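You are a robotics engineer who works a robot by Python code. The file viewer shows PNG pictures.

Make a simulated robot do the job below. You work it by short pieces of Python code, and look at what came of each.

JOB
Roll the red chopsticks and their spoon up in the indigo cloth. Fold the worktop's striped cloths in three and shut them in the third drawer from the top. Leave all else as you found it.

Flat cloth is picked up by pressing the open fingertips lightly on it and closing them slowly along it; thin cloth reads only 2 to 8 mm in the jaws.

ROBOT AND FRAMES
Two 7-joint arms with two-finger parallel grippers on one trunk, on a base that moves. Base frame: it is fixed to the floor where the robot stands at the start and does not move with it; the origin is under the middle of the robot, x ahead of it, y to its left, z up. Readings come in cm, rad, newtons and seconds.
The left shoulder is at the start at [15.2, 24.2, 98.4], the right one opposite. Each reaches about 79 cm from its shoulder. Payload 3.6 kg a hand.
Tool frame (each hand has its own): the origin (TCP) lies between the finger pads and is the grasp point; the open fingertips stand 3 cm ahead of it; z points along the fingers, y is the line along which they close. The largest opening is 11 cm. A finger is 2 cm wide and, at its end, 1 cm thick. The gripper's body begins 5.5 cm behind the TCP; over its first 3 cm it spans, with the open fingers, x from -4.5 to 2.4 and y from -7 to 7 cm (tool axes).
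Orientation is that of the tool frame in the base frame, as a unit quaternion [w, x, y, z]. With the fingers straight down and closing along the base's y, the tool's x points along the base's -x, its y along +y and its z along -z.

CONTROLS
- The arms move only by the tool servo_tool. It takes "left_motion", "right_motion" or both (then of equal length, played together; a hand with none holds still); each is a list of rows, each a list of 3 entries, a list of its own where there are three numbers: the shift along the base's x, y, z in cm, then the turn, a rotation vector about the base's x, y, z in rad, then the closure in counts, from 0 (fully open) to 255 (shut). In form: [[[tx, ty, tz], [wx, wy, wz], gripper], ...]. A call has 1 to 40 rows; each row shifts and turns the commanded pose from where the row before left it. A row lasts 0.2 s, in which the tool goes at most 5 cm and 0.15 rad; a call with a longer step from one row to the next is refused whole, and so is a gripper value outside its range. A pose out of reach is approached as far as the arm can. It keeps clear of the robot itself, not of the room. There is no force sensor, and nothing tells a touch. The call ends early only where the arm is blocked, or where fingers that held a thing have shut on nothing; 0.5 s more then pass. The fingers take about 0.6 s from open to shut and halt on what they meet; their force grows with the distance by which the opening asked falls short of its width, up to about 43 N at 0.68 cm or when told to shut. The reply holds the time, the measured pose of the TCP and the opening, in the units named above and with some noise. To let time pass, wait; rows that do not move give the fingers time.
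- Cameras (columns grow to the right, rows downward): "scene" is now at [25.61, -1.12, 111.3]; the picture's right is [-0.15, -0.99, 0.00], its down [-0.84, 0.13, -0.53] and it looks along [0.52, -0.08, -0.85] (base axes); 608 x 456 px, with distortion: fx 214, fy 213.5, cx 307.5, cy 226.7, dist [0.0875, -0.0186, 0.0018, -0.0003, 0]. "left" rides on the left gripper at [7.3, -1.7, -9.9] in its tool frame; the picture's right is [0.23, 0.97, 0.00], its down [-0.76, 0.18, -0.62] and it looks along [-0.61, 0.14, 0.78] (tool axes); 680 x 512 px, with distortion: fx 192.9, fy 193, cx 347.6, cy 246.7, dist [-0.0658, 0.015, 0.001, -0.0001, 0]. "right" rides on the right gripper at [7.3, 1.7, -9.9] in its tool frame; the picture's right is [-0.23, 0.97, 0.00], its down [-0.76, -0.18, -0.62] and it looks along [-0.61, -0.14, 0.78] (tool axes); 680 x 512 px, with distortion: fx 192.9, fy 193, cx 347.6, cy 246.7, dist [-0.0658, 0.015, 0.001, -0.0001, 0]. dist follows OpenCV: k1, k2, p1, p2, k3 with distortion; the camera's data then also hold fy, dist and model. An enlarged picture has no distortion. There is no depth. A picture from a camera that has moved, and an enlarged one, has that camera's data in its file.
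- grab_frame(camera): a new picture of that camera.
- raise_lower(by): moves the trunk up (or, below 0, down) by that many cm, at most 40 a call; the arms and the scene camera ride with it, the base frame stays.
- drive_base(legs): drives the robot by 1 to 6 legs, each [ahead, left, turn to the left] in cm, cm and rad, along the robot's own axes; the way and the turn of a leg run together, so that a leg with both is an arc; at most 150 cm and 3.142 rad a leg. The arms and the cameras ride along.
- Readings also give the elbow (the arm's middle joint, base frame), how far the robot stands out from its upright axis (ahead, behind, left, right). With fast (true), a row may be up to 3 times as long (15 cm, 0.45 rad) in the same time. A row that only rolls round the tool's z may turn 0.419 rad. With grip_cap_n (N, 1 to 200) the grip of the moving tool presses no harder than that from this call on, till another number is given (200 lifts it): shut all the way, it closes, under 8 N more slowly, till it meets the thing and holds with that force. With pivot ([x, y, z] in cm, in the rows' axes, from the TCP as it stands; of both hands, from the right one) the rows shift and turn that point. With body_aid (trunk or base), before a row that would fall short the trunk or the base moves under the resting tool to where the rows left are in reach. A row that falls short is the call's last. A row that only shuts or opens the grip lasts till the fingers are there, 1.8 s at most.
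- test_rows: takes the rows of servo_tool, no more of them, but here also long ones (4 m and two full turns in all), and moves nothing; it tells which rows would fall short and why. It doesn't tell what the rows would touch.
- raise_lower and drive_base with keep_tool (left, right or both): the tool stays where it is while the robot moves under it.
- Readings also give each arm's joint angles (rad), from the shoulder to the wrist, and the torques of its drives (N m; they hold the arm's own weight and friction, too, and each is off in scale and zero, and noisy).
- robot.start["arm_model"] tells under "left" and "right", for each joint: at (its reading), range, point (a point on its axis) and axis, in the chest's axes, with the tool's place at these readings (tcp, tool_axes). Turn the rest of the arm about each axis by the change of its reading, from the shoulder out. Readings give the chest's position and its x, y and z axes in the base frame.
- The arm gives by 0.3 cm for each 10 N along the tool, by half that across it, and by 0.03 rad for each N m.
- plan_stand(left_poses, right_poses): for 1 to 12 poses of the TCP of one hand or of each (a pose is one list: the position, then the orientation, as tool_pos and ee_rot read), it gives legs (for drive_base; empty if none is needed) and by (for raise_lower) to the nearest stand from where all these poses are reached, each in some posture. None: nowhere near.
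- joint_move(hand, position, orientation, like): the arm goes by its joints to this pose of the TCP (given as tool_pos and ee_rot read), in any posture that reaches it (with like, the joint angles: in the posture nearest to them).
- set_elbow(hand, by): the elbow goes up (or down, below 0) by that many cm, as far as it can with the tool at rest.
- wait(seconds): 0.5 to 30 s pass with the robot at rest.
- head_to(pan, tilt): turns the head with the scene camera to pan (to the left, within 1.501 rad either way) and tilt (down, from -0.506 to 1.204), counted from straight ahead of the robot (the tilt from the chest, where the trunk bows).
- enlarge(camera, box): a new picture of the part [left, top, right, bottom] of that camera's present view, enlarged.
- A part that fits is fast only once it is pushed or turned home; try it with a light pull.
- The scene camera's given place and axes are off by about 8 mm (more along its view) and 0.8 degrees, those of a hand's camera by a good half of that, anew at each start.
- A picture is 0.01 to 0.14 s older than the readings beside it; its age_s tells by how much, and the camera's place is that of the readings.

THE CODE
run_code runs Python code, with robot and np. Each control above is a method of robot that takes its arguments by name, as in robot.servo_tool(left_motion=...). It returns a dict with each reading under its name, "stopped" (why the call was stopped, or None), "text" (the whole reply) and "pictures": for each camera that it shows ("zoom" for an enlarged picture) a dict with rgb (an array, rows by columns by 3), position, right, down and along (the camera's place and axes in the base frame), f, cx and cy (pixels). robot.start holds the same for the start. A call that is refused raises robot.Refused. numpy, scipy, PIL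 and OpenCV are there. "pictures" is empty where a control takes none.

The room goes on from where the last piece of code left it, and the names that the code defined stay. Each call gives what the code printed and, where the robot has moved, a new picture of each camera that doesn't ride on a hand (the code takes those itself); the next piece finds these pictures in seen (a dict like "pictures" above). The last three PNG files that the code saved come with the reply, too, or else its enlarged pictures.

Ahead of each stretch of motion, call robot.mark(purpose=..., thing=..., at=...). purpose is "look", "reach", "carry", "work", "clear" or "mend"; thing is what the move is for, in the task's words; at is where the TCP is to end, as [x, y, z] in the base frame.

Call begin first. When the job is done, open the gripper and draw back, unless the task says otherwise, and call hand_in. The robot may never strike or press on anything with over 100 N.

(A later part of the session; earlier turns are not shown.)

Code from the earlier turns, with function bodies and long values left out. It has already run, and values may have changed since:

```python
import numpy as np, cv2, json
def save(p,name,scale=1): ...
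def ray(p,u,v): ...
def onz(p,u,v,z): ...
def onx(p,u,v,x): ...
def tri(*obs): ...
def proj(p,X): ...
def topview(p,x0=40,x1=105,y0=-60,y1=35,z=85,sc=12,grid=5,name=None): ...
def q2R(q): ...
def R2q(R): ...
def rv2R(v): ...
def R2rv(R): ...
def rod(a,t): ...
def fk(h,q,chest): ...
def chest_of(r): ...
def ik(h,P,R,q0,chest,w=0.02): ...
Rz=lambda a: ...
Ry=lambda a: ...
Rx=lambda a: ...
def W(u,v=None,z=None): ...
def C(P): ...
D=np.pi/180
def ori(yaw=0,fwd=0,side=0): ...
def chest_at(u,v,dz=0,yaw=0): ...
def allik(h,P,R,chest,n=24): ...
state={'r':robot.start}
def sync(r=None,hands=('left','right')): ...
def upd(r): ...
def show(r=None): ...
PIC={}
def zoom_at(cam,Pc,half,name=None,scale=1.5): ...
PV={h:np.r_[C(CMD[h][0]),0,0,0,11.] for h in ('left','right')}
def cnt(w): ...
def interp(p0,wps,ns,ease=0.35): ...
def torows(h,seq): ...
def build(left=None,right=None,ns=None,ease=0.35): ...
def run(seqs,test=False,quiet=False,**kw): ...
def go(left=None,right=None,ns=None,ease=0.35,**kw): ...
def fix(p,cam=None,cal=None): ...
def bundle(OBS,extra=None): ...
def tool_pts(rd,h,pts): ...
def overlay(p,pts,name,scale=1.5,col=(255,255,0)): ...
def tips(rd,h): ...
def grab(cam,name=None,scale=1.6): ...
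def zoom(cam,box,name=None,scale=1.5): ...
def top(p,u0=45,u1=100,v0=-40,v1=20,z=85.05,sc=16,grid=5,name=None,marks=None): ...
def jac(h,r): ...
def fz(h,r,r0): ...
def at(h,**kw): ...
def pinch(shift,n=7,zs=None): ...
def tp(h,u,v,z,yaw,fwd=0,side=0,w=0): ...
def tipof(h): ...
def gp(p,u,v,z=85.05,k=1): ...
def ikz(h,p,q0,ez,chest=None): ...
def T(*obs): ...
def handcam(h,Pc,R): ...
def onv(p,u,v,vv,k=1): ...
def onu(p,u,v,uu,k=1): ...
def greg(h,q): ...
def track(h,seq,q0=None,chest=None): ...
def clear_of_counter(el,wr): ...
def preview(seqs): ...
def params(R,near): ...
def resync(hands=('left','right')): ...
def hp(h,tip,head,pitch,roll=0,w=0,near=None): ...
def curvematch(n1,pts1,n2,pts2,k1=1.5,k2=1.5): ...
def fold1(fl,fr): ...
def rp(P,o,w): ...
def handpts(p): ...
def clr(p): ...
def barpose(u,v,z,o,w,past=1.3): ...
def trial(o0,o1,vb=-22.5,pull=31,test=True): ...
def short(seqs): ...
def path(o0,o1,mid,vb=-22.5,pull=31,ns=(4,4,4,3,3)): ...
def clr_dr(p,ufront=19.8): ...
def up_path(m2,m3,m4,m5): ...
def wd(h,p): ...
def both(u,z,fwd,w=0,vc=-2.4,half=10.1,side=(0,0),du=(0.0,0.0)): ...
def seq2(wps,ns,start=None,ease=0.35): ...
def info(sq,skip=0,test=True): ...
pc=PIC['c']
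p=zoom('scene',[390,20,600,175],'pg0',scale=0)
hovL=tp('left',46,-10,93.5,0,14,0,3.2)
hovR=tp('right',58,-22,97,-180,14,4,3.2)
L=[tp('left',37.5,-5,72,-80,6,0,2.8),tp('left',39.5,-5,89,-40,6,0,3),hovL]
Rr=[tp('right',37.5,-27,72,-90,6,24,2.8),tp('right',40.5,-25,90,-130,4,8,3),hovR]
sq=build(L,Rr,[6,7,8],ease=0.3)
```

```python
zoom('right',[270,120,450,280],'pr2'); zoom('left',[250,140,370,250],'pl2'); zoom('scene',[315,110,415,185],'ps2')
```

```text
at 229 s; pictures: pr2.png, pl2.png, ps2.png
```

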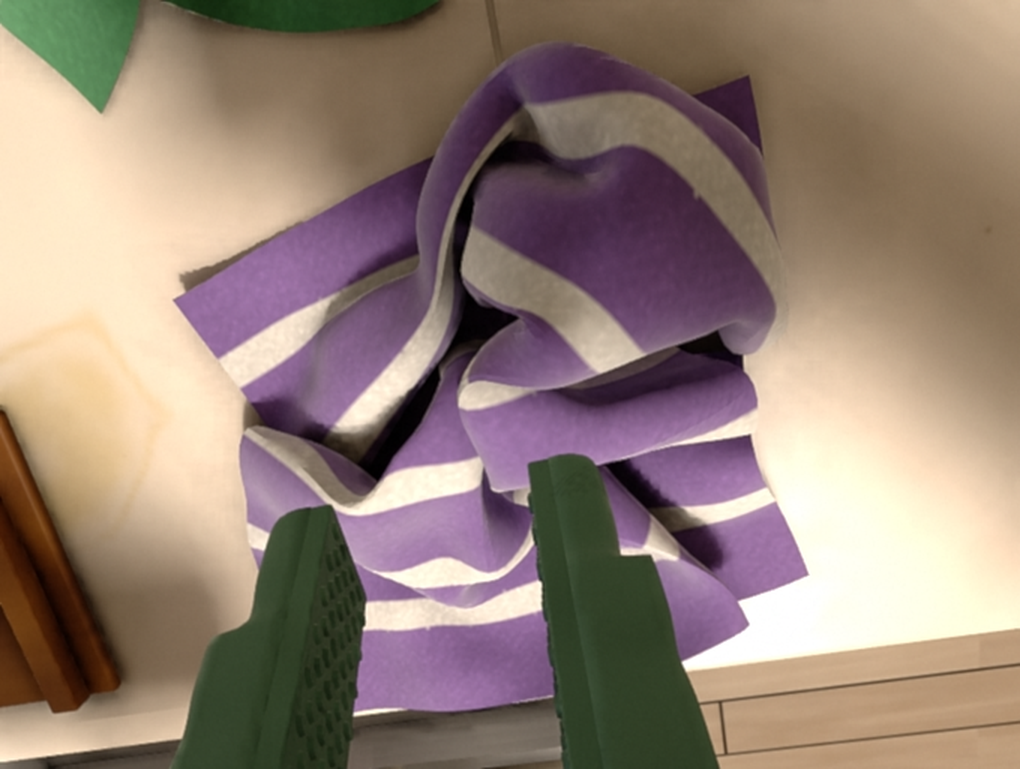

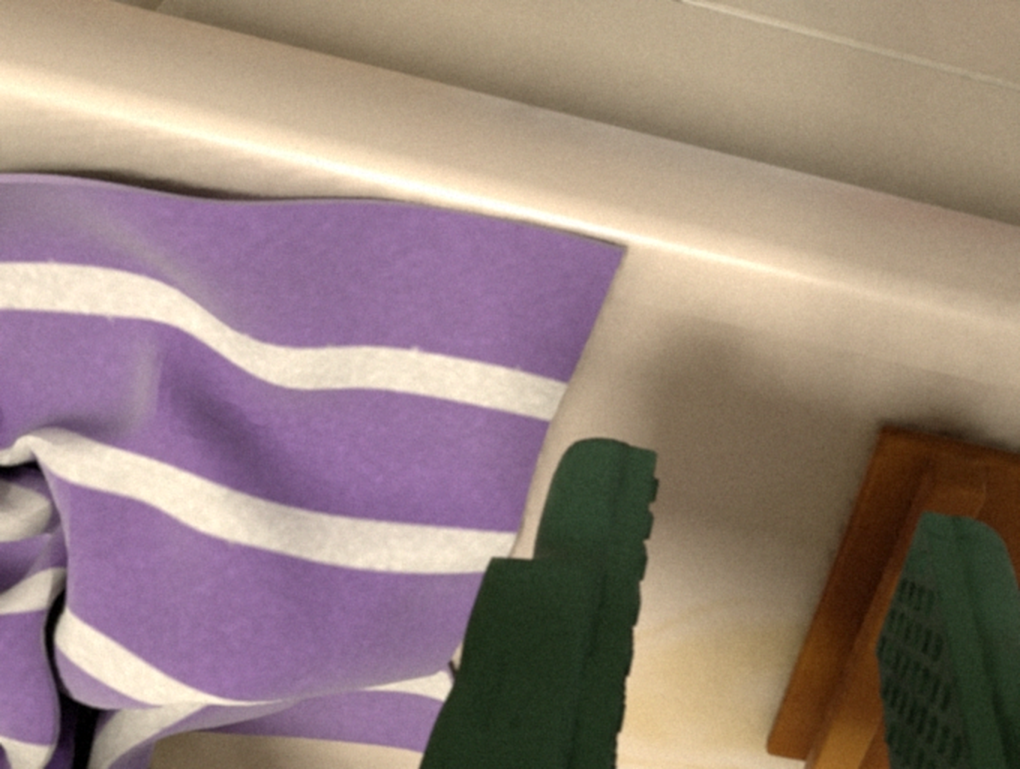

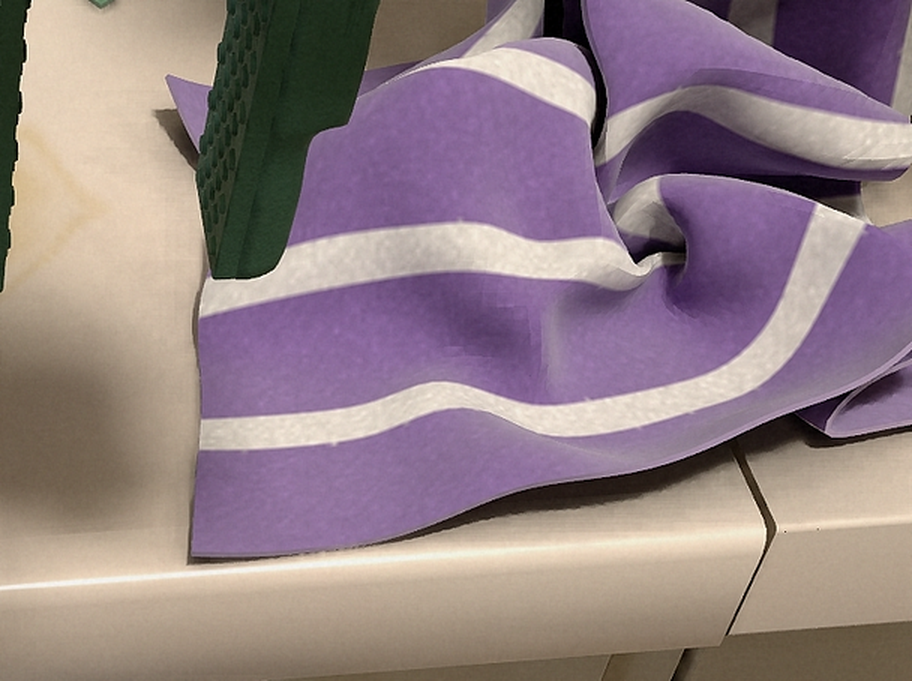

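```python
print('P2',T(('pr2',174,300,1.5),('ps2',165,75,1.5)),T(('pr2',174,300,1.5),('pu1',78,192,1.5)))
print('P2 stripe',T(('pr2',220,358,1.5),('pu1',153,306,1.5)),T(('pr2',241,388,1.5),('pu1',198,355,1.5)))
print('P1',T(('pl2',627,248,1.5),('ps2',191,554,1.5)),T(('pl2',627,248,1.5),('pu2',387,517,1.5)),gp(PIC['pl2'],627,248,85.4,1.5),gp(PIC['ps2'],191,554,85.4,1.5))
print('P1 stripe',gp(PIC['pl2'],567,384,85.4,1.5),gp(PIC['ps2'],200,450,85.4,1.5),gp(PIC['pl2'],519,533,85.8,1.5))
print('P3',gp(PIC['pr2'],808,574,85.3,1.5),'P4',gp(PIC['pr2'],750,75,85.3,1.5),'ridge',T(('pr2',247,428,1.5),('pu1',287,327,1.5)))
print('G1',gp(PIC['pr1'],441,225,85.3,1.6),'G3',gp(PIC['pr1'],661,123,85.3,1.6))
print('rest corner',gp(PIC['pl2'],882,427,85.3,1.5))
ch=chest_of(state['r']); SH={h:C(fk(h,state['r'][h+'_joint angles'],ch)[2][1]) for h in('left','right')}; print(SH)
```

```text
P2 (array([ 61.92, -39.03,  86.  ]), [0.0, 0.0]) (array([ 61.89, -39.08,  86.06]), [0.03, 0.03])
P2 stripe (array([ 60.11, -39.62,  85.49]), [0.05, 0.05]) (array([ 59.16, -39.89,  85.34]), [0.05, 0.05])
P1 (array([ 48.2 , -37.54,  84.63]), [0.04, 0.04]) (array([ 47.84, -37.57,  85.09]), [0.04, 0.04]) [ 47.69 -37.55  85.4 ] [ 47.43 -37.28  85.4 ]
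P1 stripe [ 50.6  -38.22  85.4 ] [ 50.26 -37.93  85.4 ] [ 54.07 -38.75  85.8 ]
P3 [ 50.67 -55.04  85.3 ] P4 [ 63.77 -54.38  85.3 ] ridge (array([ 58.2 , -40.07,  86.31]), [0.03, 0.03])
G1 [ 66.73 -38.6   85.3 ] G3 [ 69.01 -55.14  85.3 ]
rest corner [ 50.1  -32.49  85.3 ]
{'left': array([ 9.89082015, -4.72616921, 98.48751852]), 'right': array([  9.93525002, -53.0681567 ,  98.46314131])}
at 229 s; pictures: none, as the robot has not moved
```

```python
gL=tp('left',49.0,-39.75,84.9,-8,6,0,2.9); gR=tp('right',61.15,-40.05,84.95,-172,-2,0,2.8)
aL=tp('left',48.6,-39.5,88.5,-8,7,0,2.9); aR=tp('right',61.15,-40.0,90.5,-172,-1,0,2.8)
mR=tp('right',60.8,-41.5,95,-175,3,1,2.8); mL=tp('left',47.5,-38,91.5,-5,10,0,2.9)
sq=build([mL,aL,gL],[mR,aR,gR],[4,3,4],ease=0.3); info(sq)
def handgap(pl_,pr_):
    A=handpts(pl_);B=handpts(pr_); return np.linalg.norm(A[:,None]-B[None],axis=2).min()
print(min(handgap(a,b) for a,b in zip(sq['left'],sq['right'])))
```

```text
left clr [39.6  9.9 23.   0.1  3.3 40. ] wd 47.0 step 1.3 0.033
right clr [48.2 16.2 26.1  0.   2.6 39.5] wd 48.4 step 2.1 0.066
left q_end [ 2.3  -0.14 -1.72  1.29  2.41 -1.76  1.8 ] elbow_end [ 39. -12. 109.] min clear 21.6 j5 range 2.41 2.50 j7 1.80 2.03 err 0.00 0.000
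right q_end [ 2.01  0.28 -1.38  1.1  -2.41  2.27 -0.13] elbow_end [ 41. -59. 101.] min clear 16.5 j5 range -2.43 -2.38 j7 -0.21 0.04 err 0.00 0.000
every row is in reach
2.5645808181827627
at 229 s; pictures: scene
```

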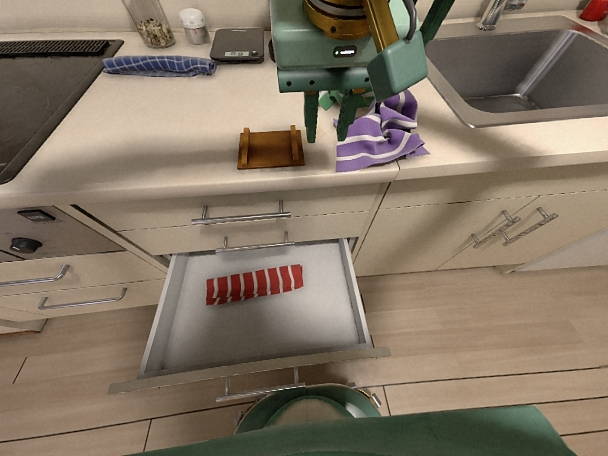

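```python
aL=tp('left',48.95,-39.75,86.0,-8,6,0,2.9); aR=tp('right',61.15,-40.05,86.6,-172,-2,0,2.8)
mR=tp('right',60.9,-41.0,93,-174,1,0.5,2.8); mL=tp('left',47.9,-38.5,90.5,-6,9,0,2.9)
sq=build([mL,aL],[mR,aR],[4,5],ease=0.25)
if info(sq):
    robot.mark(purpose='reach',thing='purple striped cloth (two corners)',at=W(gR[:3]).tolist())
    r=run(sq); r0=r
    zoom('left',[290,150,420,280],'a'); zoom('right',[280,160,410,290],'b'); zoom('scene',[315,120,385,180],'c')
```

```text
left clr [40.4 10.9 24.   1.2  4.4 41.1] wd 47.1 step 1.6 0.042
right clr [49.2 17.2 27.6  1.2  4.2 41.1] wd 48.5 step 2.6 0.081
left q_end [ 2.32 -0.14 -1.71  1.28  2.43 -1.78  1.8 ] elbow_end [ 38. -12. 109.] min clear 22.7 j5 range 2.43 2.49 j7 1.80 2.02 err 0.00 0.000
right q_end [ 2.04  0.27 -1.39  1.08 -2.4   2.29 -0.15] elbow_end [ 41. -59. 102.] min clear 17.6 j5 range -2.43 -2.39 j7 -0.18 0.04 err 0.00 0.000
every row is in reach
left rows 9 max step 1.57 cm 0.042 rad
right rows 9 max step 2.59 cm 0.081 rad
t 231.9 stopped None
  left uvz [ 48.6  -39.75  89.42] err [-0.04  0.    0.09] rot [ 0.    -0.001  0.002] w 2.98 q [2.33, -0.14, -1.72, 1.28, 2.44, -1.78, 1.8] tau [14.1, 3.74, 5.69, -2.83, -0.08, -0.03, 0.03]
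  right uvz [ 61.24 -40.01  89.26] err [-0.02  0.04  0.01] rot [ 0.    -0.003 -0.001] w 2.98 q [2.06, 0.28, -1.41, 1.09, -2.37, 2.27, -0.13] tau [18.25, 0.01, 4.88, 0.81, 0.09, -0.26, 0.37]
at 232 s; pictures: scene, a.png, b.png, c.png
```

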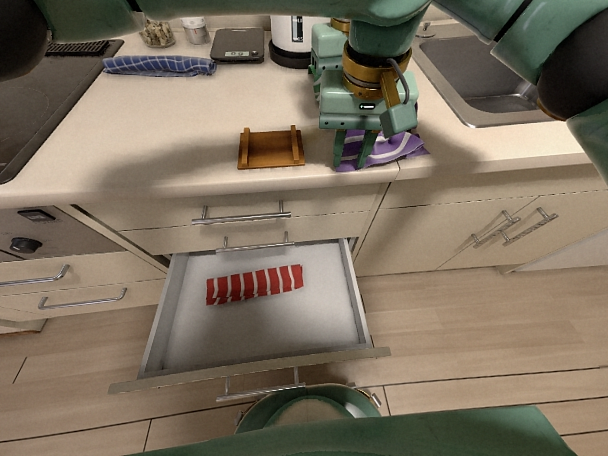

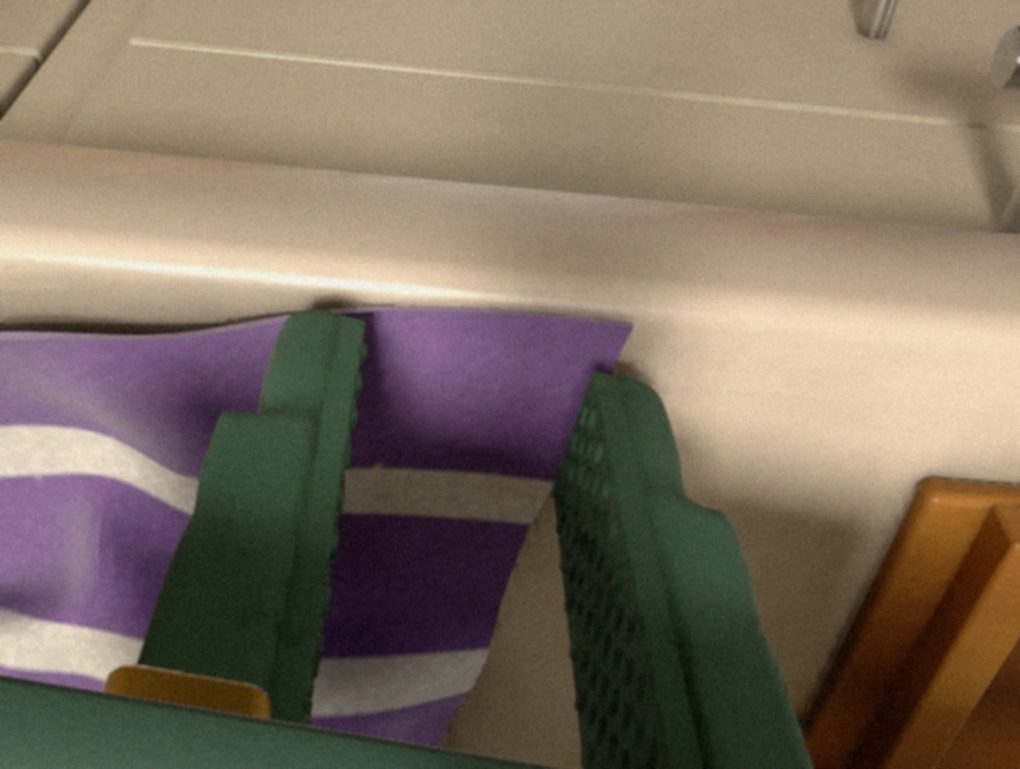

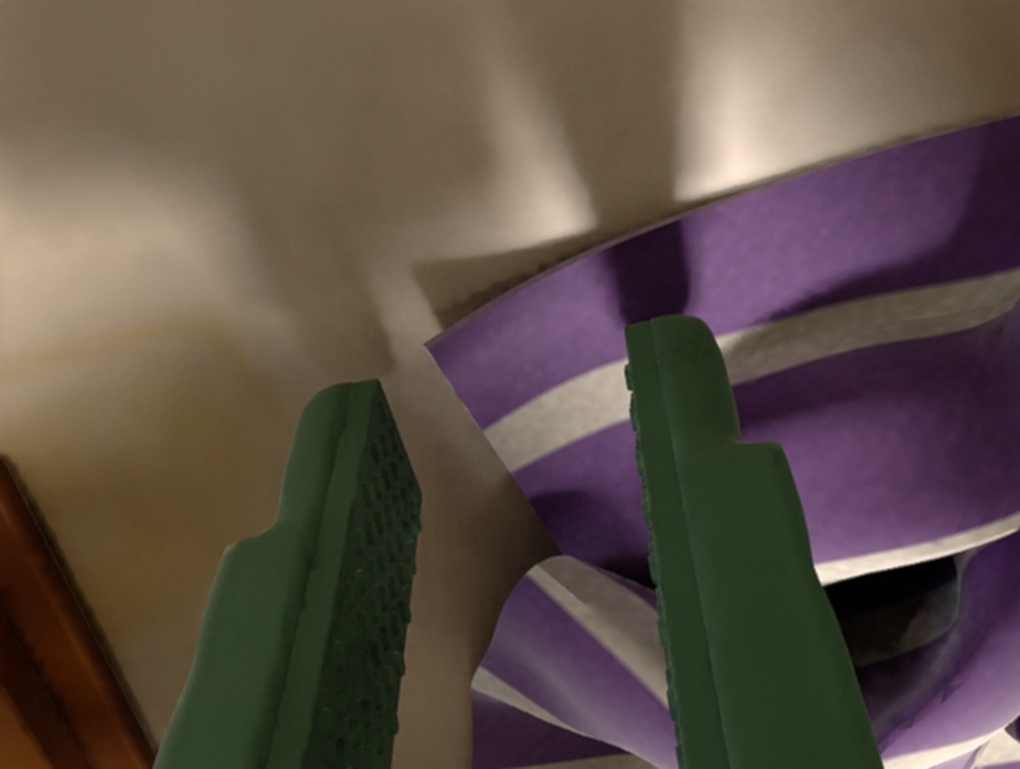

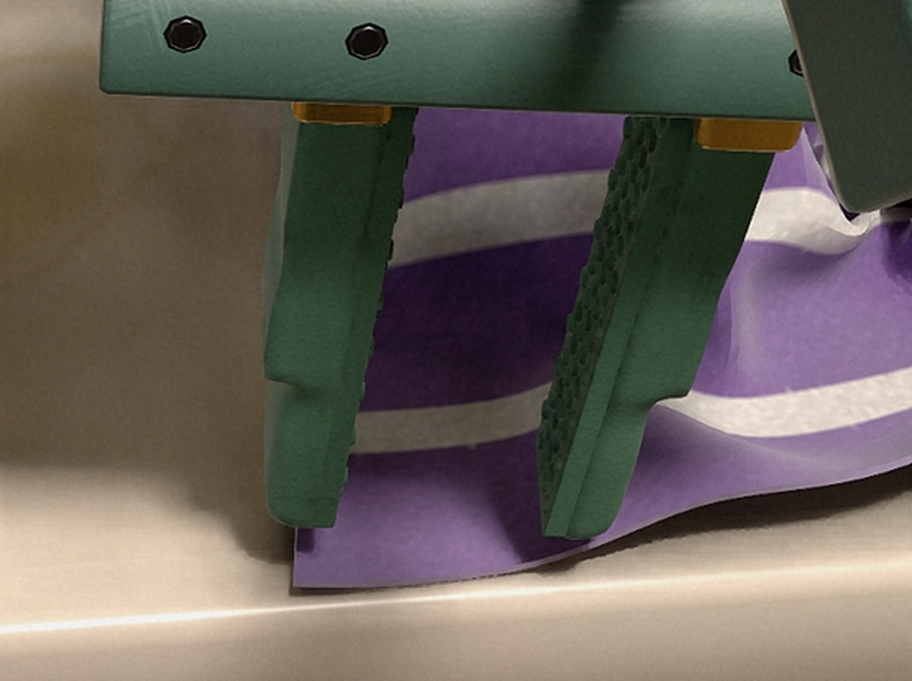

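```python
gL=tp('left',49.35,-40.1,85.0,-8,5,0,2.9); gR=tp('right',61.05,-40.1,84.95,-172,-2,0,2.8)
r=go([gL],[gR],[3],ease=0.3); print(fz('left',r,r0),fz('right',r,r0))
zoom('left',[290,150,420,280],'a'); zoom('right',[280,160,410,290],'b')
```

```text
left rows 3 max step 0.50 cm 0.008 rad
right rows 3 max step 0.72 cm 0.000 rad
t 232.9 stopped None
  left uvz [ 49.07 -40.09  88.51] err [-0.02  0.01  0.17] rot [ 0.004 -0.004  0.002] w 2.98 q [2.3, -0.16, -1.72, 1.24, 2.43, -1.78, 1.78] tau [13.12, 3.33, 5.02, -1.92, -0.13, 0.16, 0.0]
  right uvz [ 61.12 -40.06  87.69] err [-0.04  0.04  0.09] rot [ 0.    -0.005 -0.001] w 2.98 q [2.02, 0.29, -1.4, 1.12, -2.37, 2.24, -0.1] tau [16.79, -1.13, 4.52, 1.02, 0.13, -0.22, 0.43]
2.8396641991458744 2.552173914627381
at 233 s; pictures: scene, a.png, b.png
```

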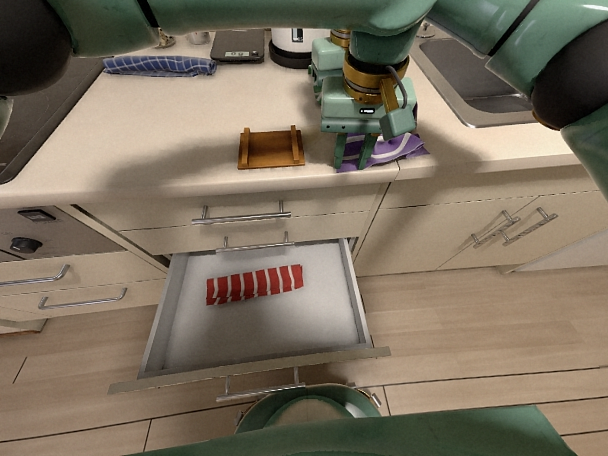

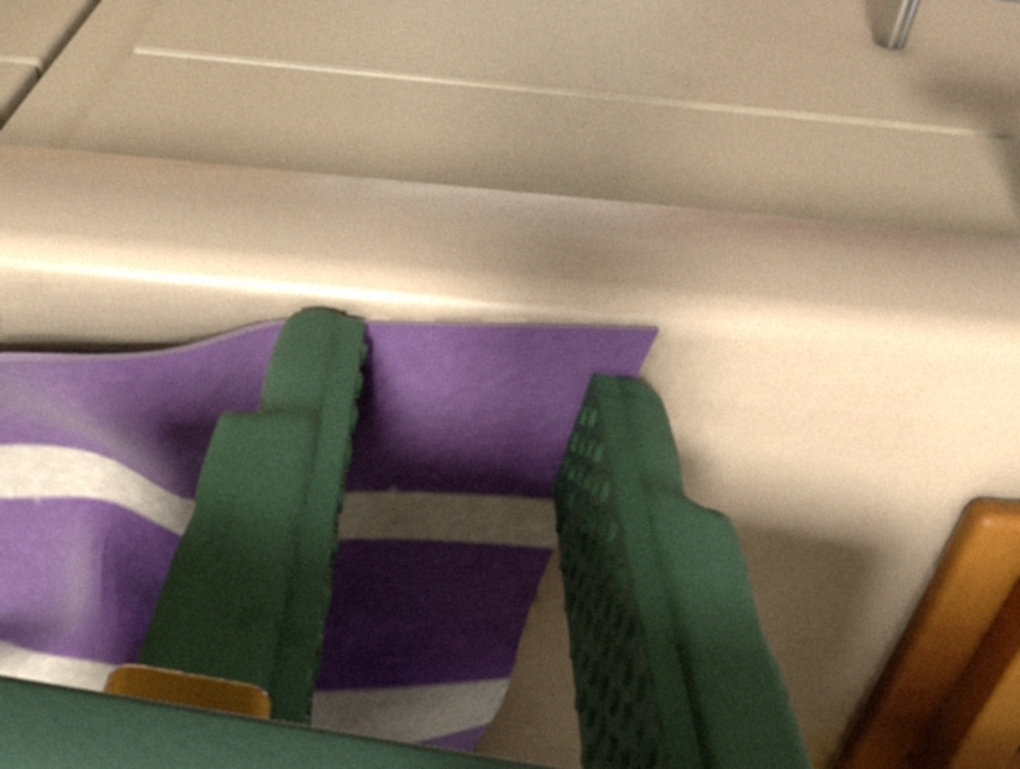

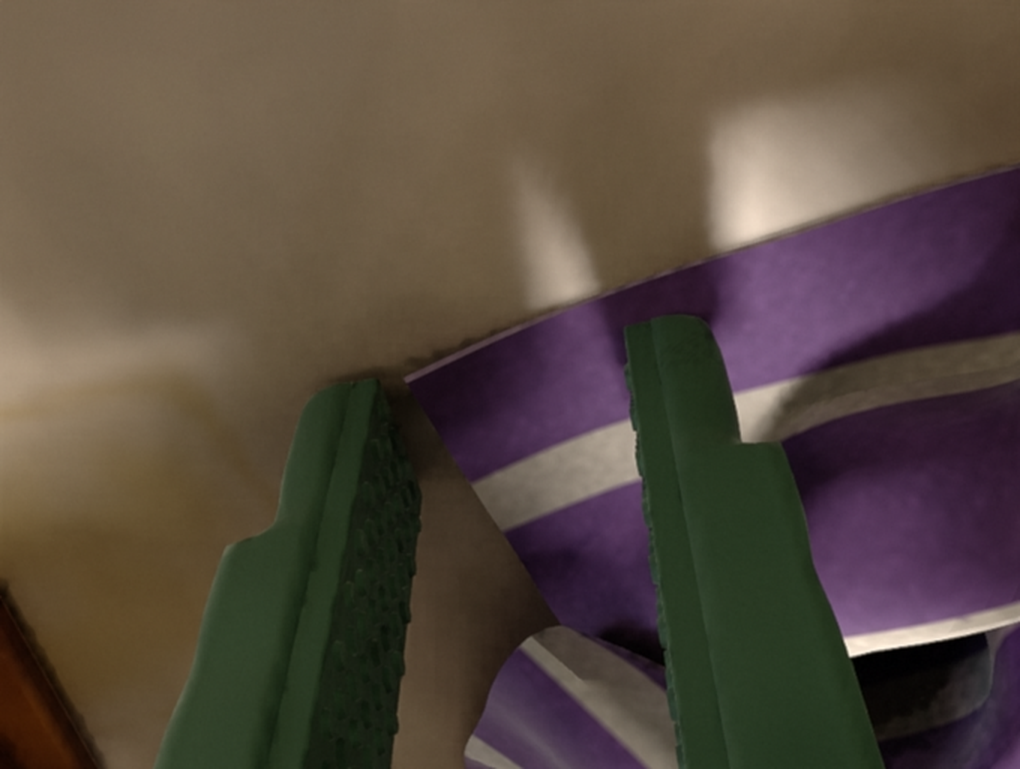

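```python
r=pinch({'left':[-0.17,-1.2],'right':[0.17,-1.2]},n=8,zs={'left':PV['left'][2]-0.2,'right':PV['right'][2]-0.2})
print(fz('left',r,r0),fz('right',r,r0))
zoom('left',[290,150,420,280],'a'); zoom('right',[280,160,410,290],'b'); zoom('scene',[315,120,385,180],'c')
```

```text
left rows 9 max step 0.25 cm 0.000 rad
right rows 9 max step 0.25 cm 0.000 rad
t 234.9 stopped None
  left uvz [ 48.77 -41.18  88.48] err [-0.15  0.12  0.34] rot [-0.002 -0.004  0.002] w 0.2 q [2.3, -0.2, -1.72, 1.2, 2.44, -1.79, 1.78] tau [12.05, 1.82, 4.58, -1.55, 0.12, 0.36, 0.04]
  right uvz [ 61.29 -41.17  87.66] err [-0.03  0.13  0.26] rot [-0.002  0.001 -0.   ] w 0.16 q [2.02, 0.31, -1.41, 1.12, -2.37, 2.24, -0.13] tau [15.47, -0.53, 3.29, 0.54, -0.17, -0.41, 0.34]
5.9264338244000685 5.55296862565499
at 235 s; pictures: scene, a.png, b.png, c.png
```

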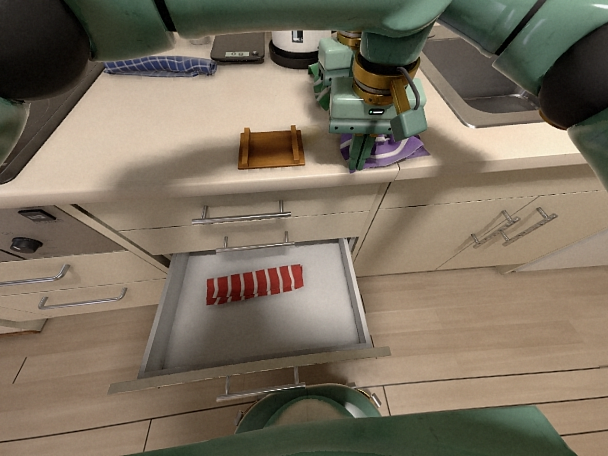

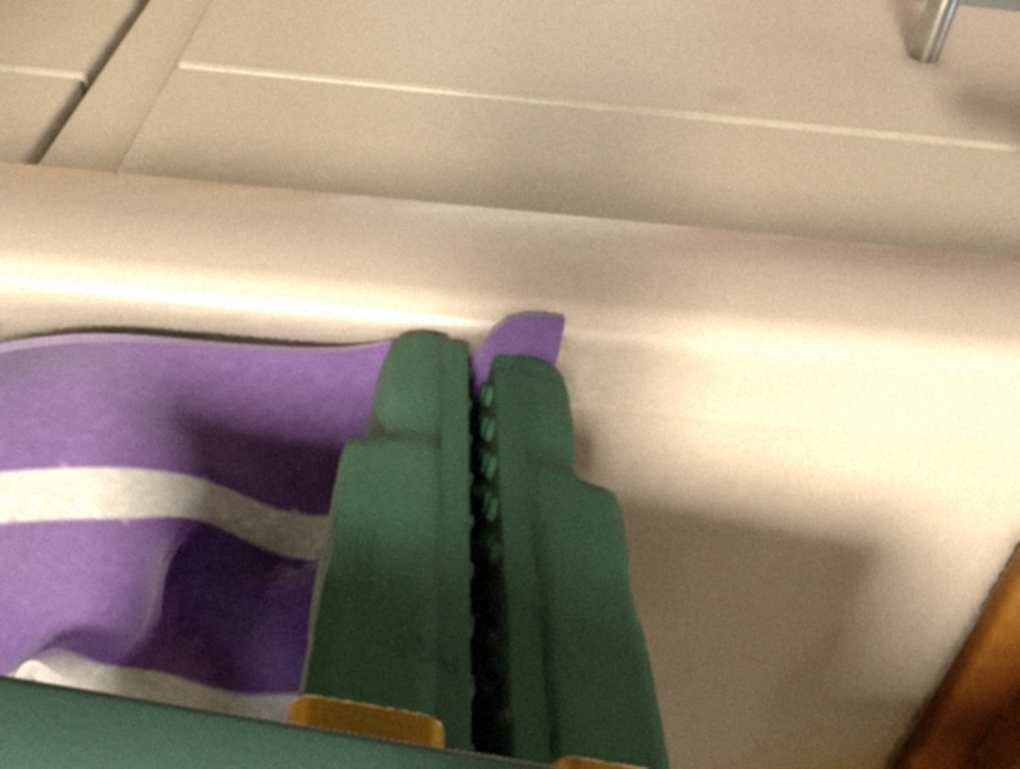

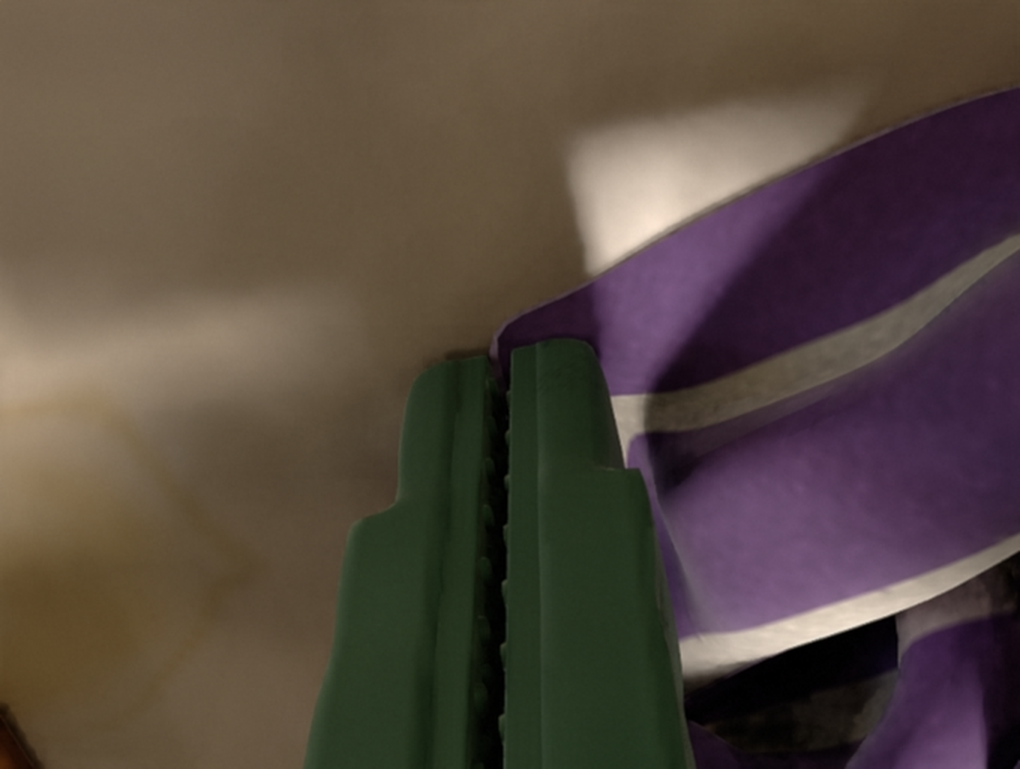

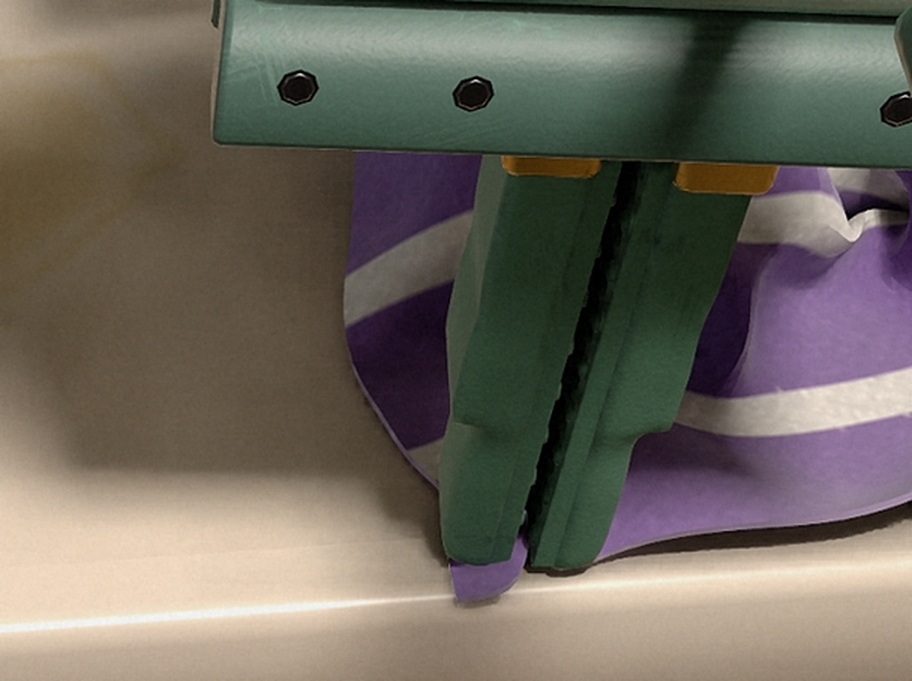

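```python
def pair(cu,cv,z,head,sep,fwd,yl=0,yr=-180,w=0,side=(0,0)):
    d=np.array([np.cos(head*D),np.sin(head*D)])*sep/2
    return tp('left',cu-d[0],cv-d[1],z,head+yl,fwd,side[0],w),tp('right',cu+d[0],cv+d[1],z,head+yr,fwd,side[1],w)
wps=[pair(55.2,-42.5,91,-10,13,4),pair(55.2,-45,103,-48,17,17),pair(57,-46,116,-90,22,38)]
sq=seq2(wps,[4,7,8],ease=0.2); ok=info(sq); print(min(handgap(a,b) for a,b in zip(sq['left'],sq['right'])))
if ok:
    robot.mark(purpose='carry',thing='purple striped cloth',at=W(wps[-1][1][:3]).tolist())
    r=run(sq); print(C(r['right_elbow']),C(r['left_elbow']))
    grab('left','a'); grab('right','b'); grab('scene','c')
```

```text
left clr [40.4 10.7 23.8  0.9  4.1 40.8] wd 53.1 step 2.3 0.129
right clr [48.8 16.9 26.9  0.2  3.2 40.1] wd 48.3 step 2.3 0.129
left q_end [ 2.57 -0.21 -1.15  0.82  2.11 -2.35  0.27] elbow_end [ 34. -14. 117.] min clear 22.4 j5 range 2.11 2.64 j7 0.27 1.77 err 0.00 0.000
right q_end [ 2.4   0.72 -1.02  1.48 -2.81  2.56  1.21] elbow_end [ 32. -72. 111.] min clear 17.2 j5 range -2.81 -2.38 j7 -0.09 1.21 err 0.00 0.000
every row is in reach
2.485196486014135
left rows 19 max step 2.31 cm 0.129 rad
right rows 19 max step 2.30 cm 0.129 rad
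t 239.4 stopped None
  left uvz [ 55.14 -34.95 118.83] err [-0.01  0.05  0.12] rot [ 0.001  0.003 -0.003] w 0.2 q [2.57, -0.21, -1.13, 0.82, 2.12, -2.37, 0.28] tau [12.35, 4.35, 3.63, -1.22, -0.62, -0.08, -0.11]
  right uvz [ 55.21 -56.99 118.07] err [0.06 0.01 0.06] rot [ 0.001 -0.002  0.   ] w 0.16 q [2.56, 0.77, -1.26, 1.48, -2.49, 2.31, 1.42] tau [11.51, -3.68, 3.82, -0.58, -0.32, -0.77, 0.36]
[ 29.57402529 -72.62091316 113.11      ] [ 33.5343719  -13.60699824 117.        ]
at 241 s; pictures: scene, a.png, b.png, c.png
```

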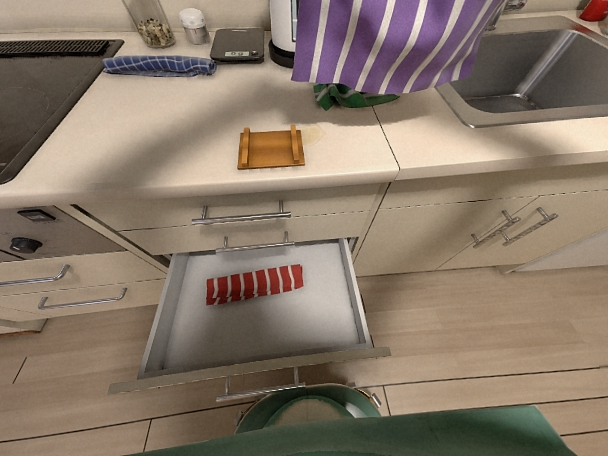

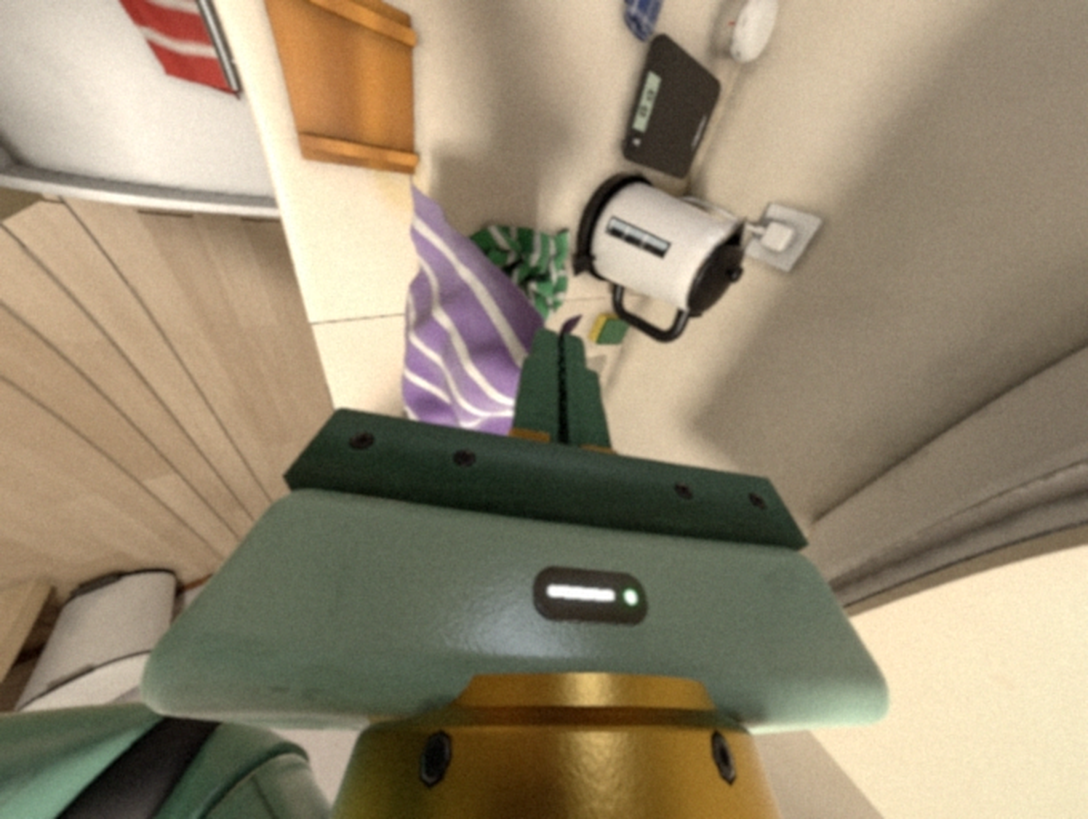

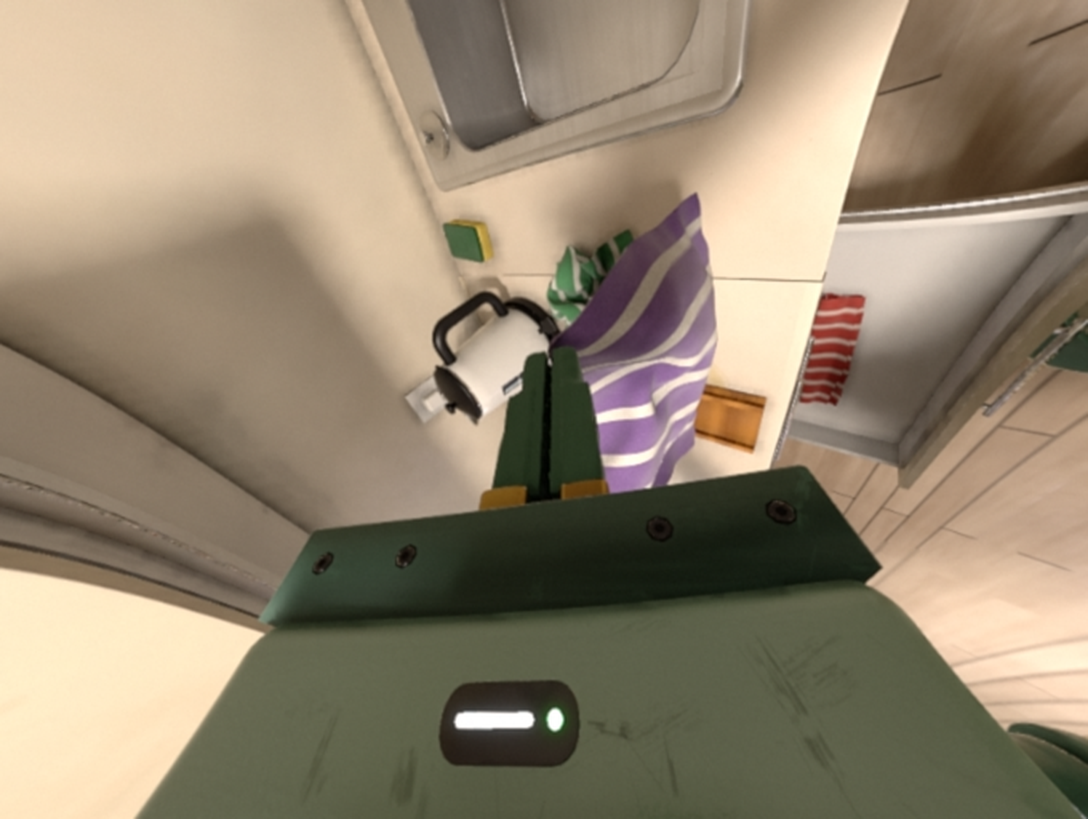

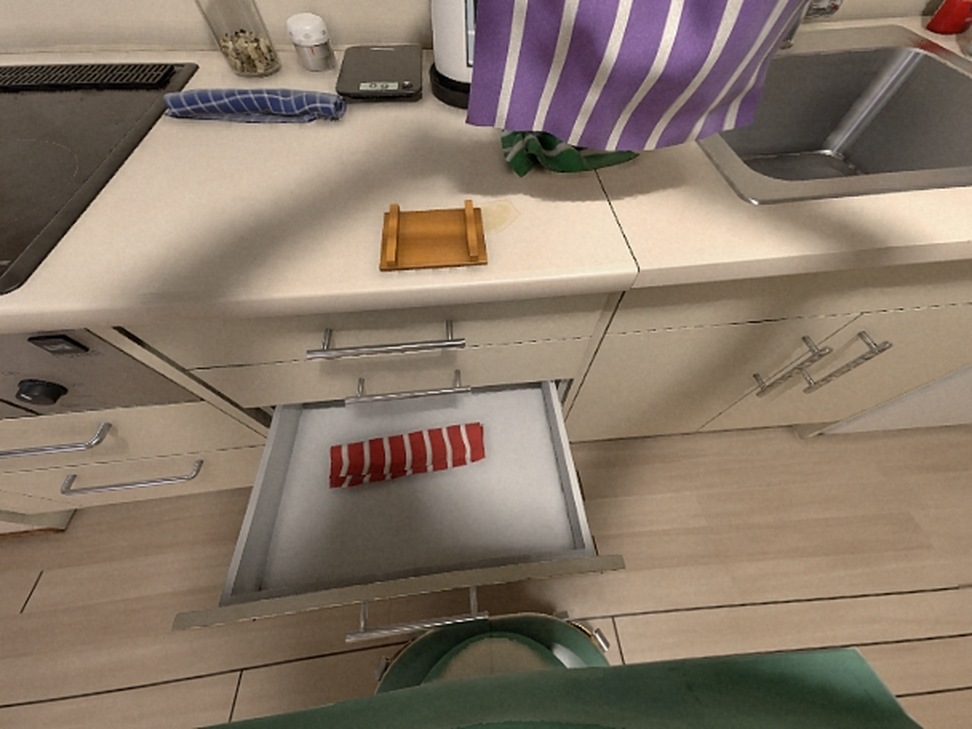

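```python
print('LL',T(('a',413,186,1.6),('c',467,123,1.6)),'LR',T(('b',696,194,1.6),('c',754,122,1.6)))
zoom('scene',[280,0,520,110],'hang0')
robot.mark(purpose='look',thing='purple striped cloth',at=W(PV['right'][:3]).tolist())
r=upd(robot.head_to(pan=-0.1,tilt=0.45))
p=grab('scene'); uv=proj(p,np.array([W([57,-31,120]),W([57,-61,120]),W([57,-31,90]),W([57,-61,90])])); print(uv)
zoom('scene',[uv[:,0].min()-15,uv[:,1].min()-10,uv[:,0].max()+15,uv[:,1].max()+10],'hang1')
```

```text
LL (array([ 56.59, -31.2 ,  96.03]), [0.27, 0.27]) LR (array([ 57.62, -59.78,  93.92]), [0.15, 0.15])
[[290.9499493   90.30570873]
 [508.67439199  87.41460745]
 [296.39749925 272.7424598 ]
 [444.56002913 265.06709848]]
at 244 s; pictures: scene, hang0.png, hang1.png
```

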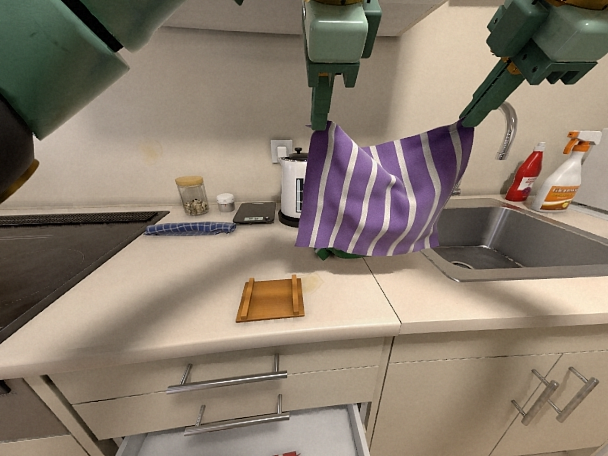

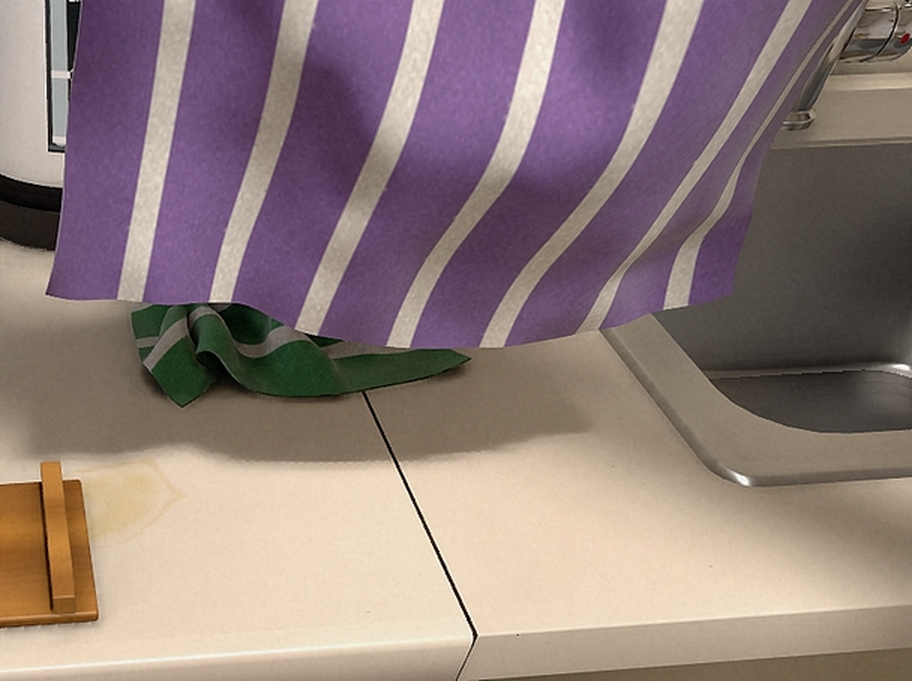

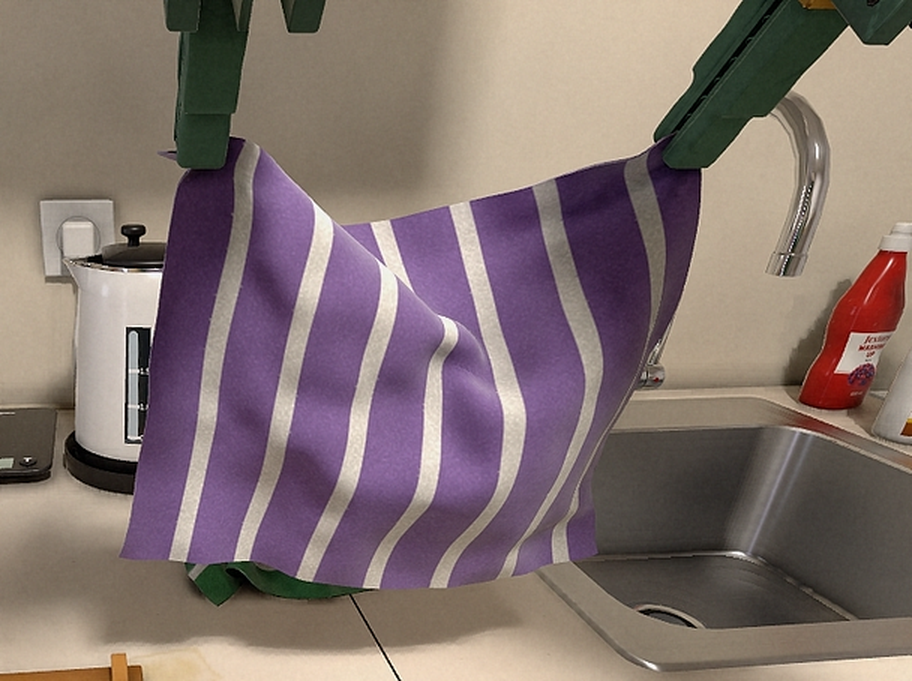

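```python
robot.mark(purpose='carry',thing='purple striped cloth',at=W(PV['right'][:3]+[0,25,0]).tolist())
r=upd(robot.drive_base(legs=[[0,25,0]])); resync(); show()
b=r['robot x, y, heading']; print('base',C([b[0],b[1],0]),b[2])
r=upd(robot.head_to(pan=-0.1,tilt=1.0))
ch=chest_of(state['r']); SH={h:C(fk(h,state['r'][h+'_joint angles'],ch)[2][1]) for h in('left','right')}; print(SH)
vL,vR=10.6,-16.1
def lr(uL,zL,uR,zR,fL,fR=None,w=0,vl=None,vr=None,sR=0,sL=0,yR=-270):
    return tp('left',uL,vL if vl is None else vl,zL,-90,fL,sL,w),tp('right',uR,vR if vr is None else vr,zR,yR,fL if fR is None else fR,sR,w)
lay=[lr(65,112,65,113.5,42,vl=3,vr=-22.5),lr(73,107.6,73,109.4,45),lr(68.8,104.6,68.5,106.3,42),lr(61.4,100,60.5,101.5,33),lr(53.5,93.8,52,94.6,21),lr(47.6,90.0,45.8,90.2,12)]
sq=seq2(lay,[6,6,4,5,5,5],ease=0.2); info(sq)
```

```text
t 245.9 stopped None
  left uvz [ 55.12  -9.7  118.82] err [0. 0. 0.] rot [0. 0. 0.] w 0.2 q [2.57, -0.21, -1.13, 0.82, 2.12, -2.37, 0.28] tau [12.41, 4.83, 3.76, -0.87, -0.59, -0.08, -0.12]
  right uvz [ 55.21 -31.65 118.05] err [0. 0. 0.] rot [0. 0. 0.] w 0.16 q [2.56, 0.77, -1.26, 1.48, -2.49, 2.31, 1.42] tau [12.2, -3.81, 3.73, -0.63, -0.4, -0.71, 0.4]
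base [-5.47168747 -4.03022781  0.        ] 0.165
{'left': array([ 9.80752388, 20.40999392, 98.48026748]), 'right': array([  9.94549462, -27.92772494,  98.47056614])}
left clr [42.9 14.8 27.9  5.2  8.5 45. ] wd 37.1 step 3.3 0.045
right clr [41.5 14.4 27.5  5.1  8.5 44.5] wd 35.8 step 2.6 0.045
left q_end [ 2.18  0.67 -1.38  2.01  2.42 -2.17  0.54] elbow_end [ 35.  38. 105.] min clear 21.4 j5 range 1.56 2.42 j7 -0.29 0.54 err 0.00 0.000
right q_end [ 2.02  0.59 -1.2   2.06 -2.45  2.4   2.12] elbow_end [ 37. -43. 101.] min clear 18.9 j5 range -2.67 -2.45 j7 1.44 2.12 err 0.00 0.000
every row is in reach
at 247 s; pictures: scene
```

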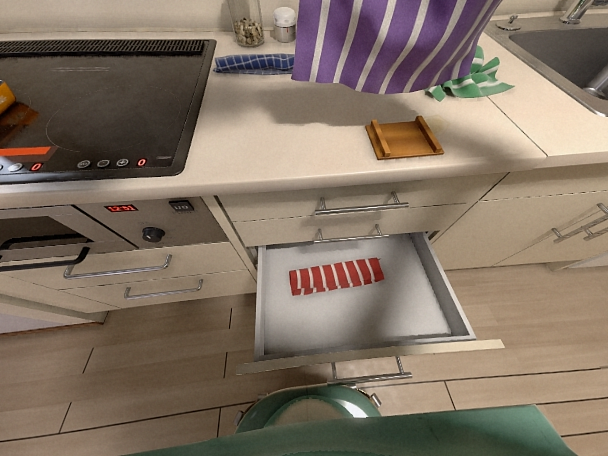

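```python
sq=seq2(lay[:2],[6,7],ease=0.1)
robot.mark(purpose='carry',thing='purple striped cloth',at=W(lay[1][1][:3]).tolist())
r=run(sq)
grab('left','a'); grab('right','b'); zoom('scene',[150,0,410,130],'c')
```

```text
left rows 13 max step 3.38 cm 0.016 rad
right rows 13 max step 2.66 cm 0.015 rad
t 250.6 stopped None
  left uvz [ 70.9   10.54 110.04] err [ 0.02 -0.06 -0.03] rot [ 0.001 -0.001 -0.002] w 0.2 q [2.18, 0.25, -1.02, 1.06, 1.56, -1.97, -0.29] tau [17.51, 1.53, 4.77, 1.19, -0.52, 0.02, 0.01]
  right uvz [ 70.82 -16.16 111.15] err [-0.06 -0.06 -0.02] rot [-0.003  0.001  0.004] w 0.16 q [2.37, 0.26, -1.37, 1.0, -2.48, 1.76, 1.75] tau [16.49, -0.3, 4.1, -0.02, -0.54, -0.92, 0.43]
at 251 s; pictures: scene, a.png, b.png, c.png
```

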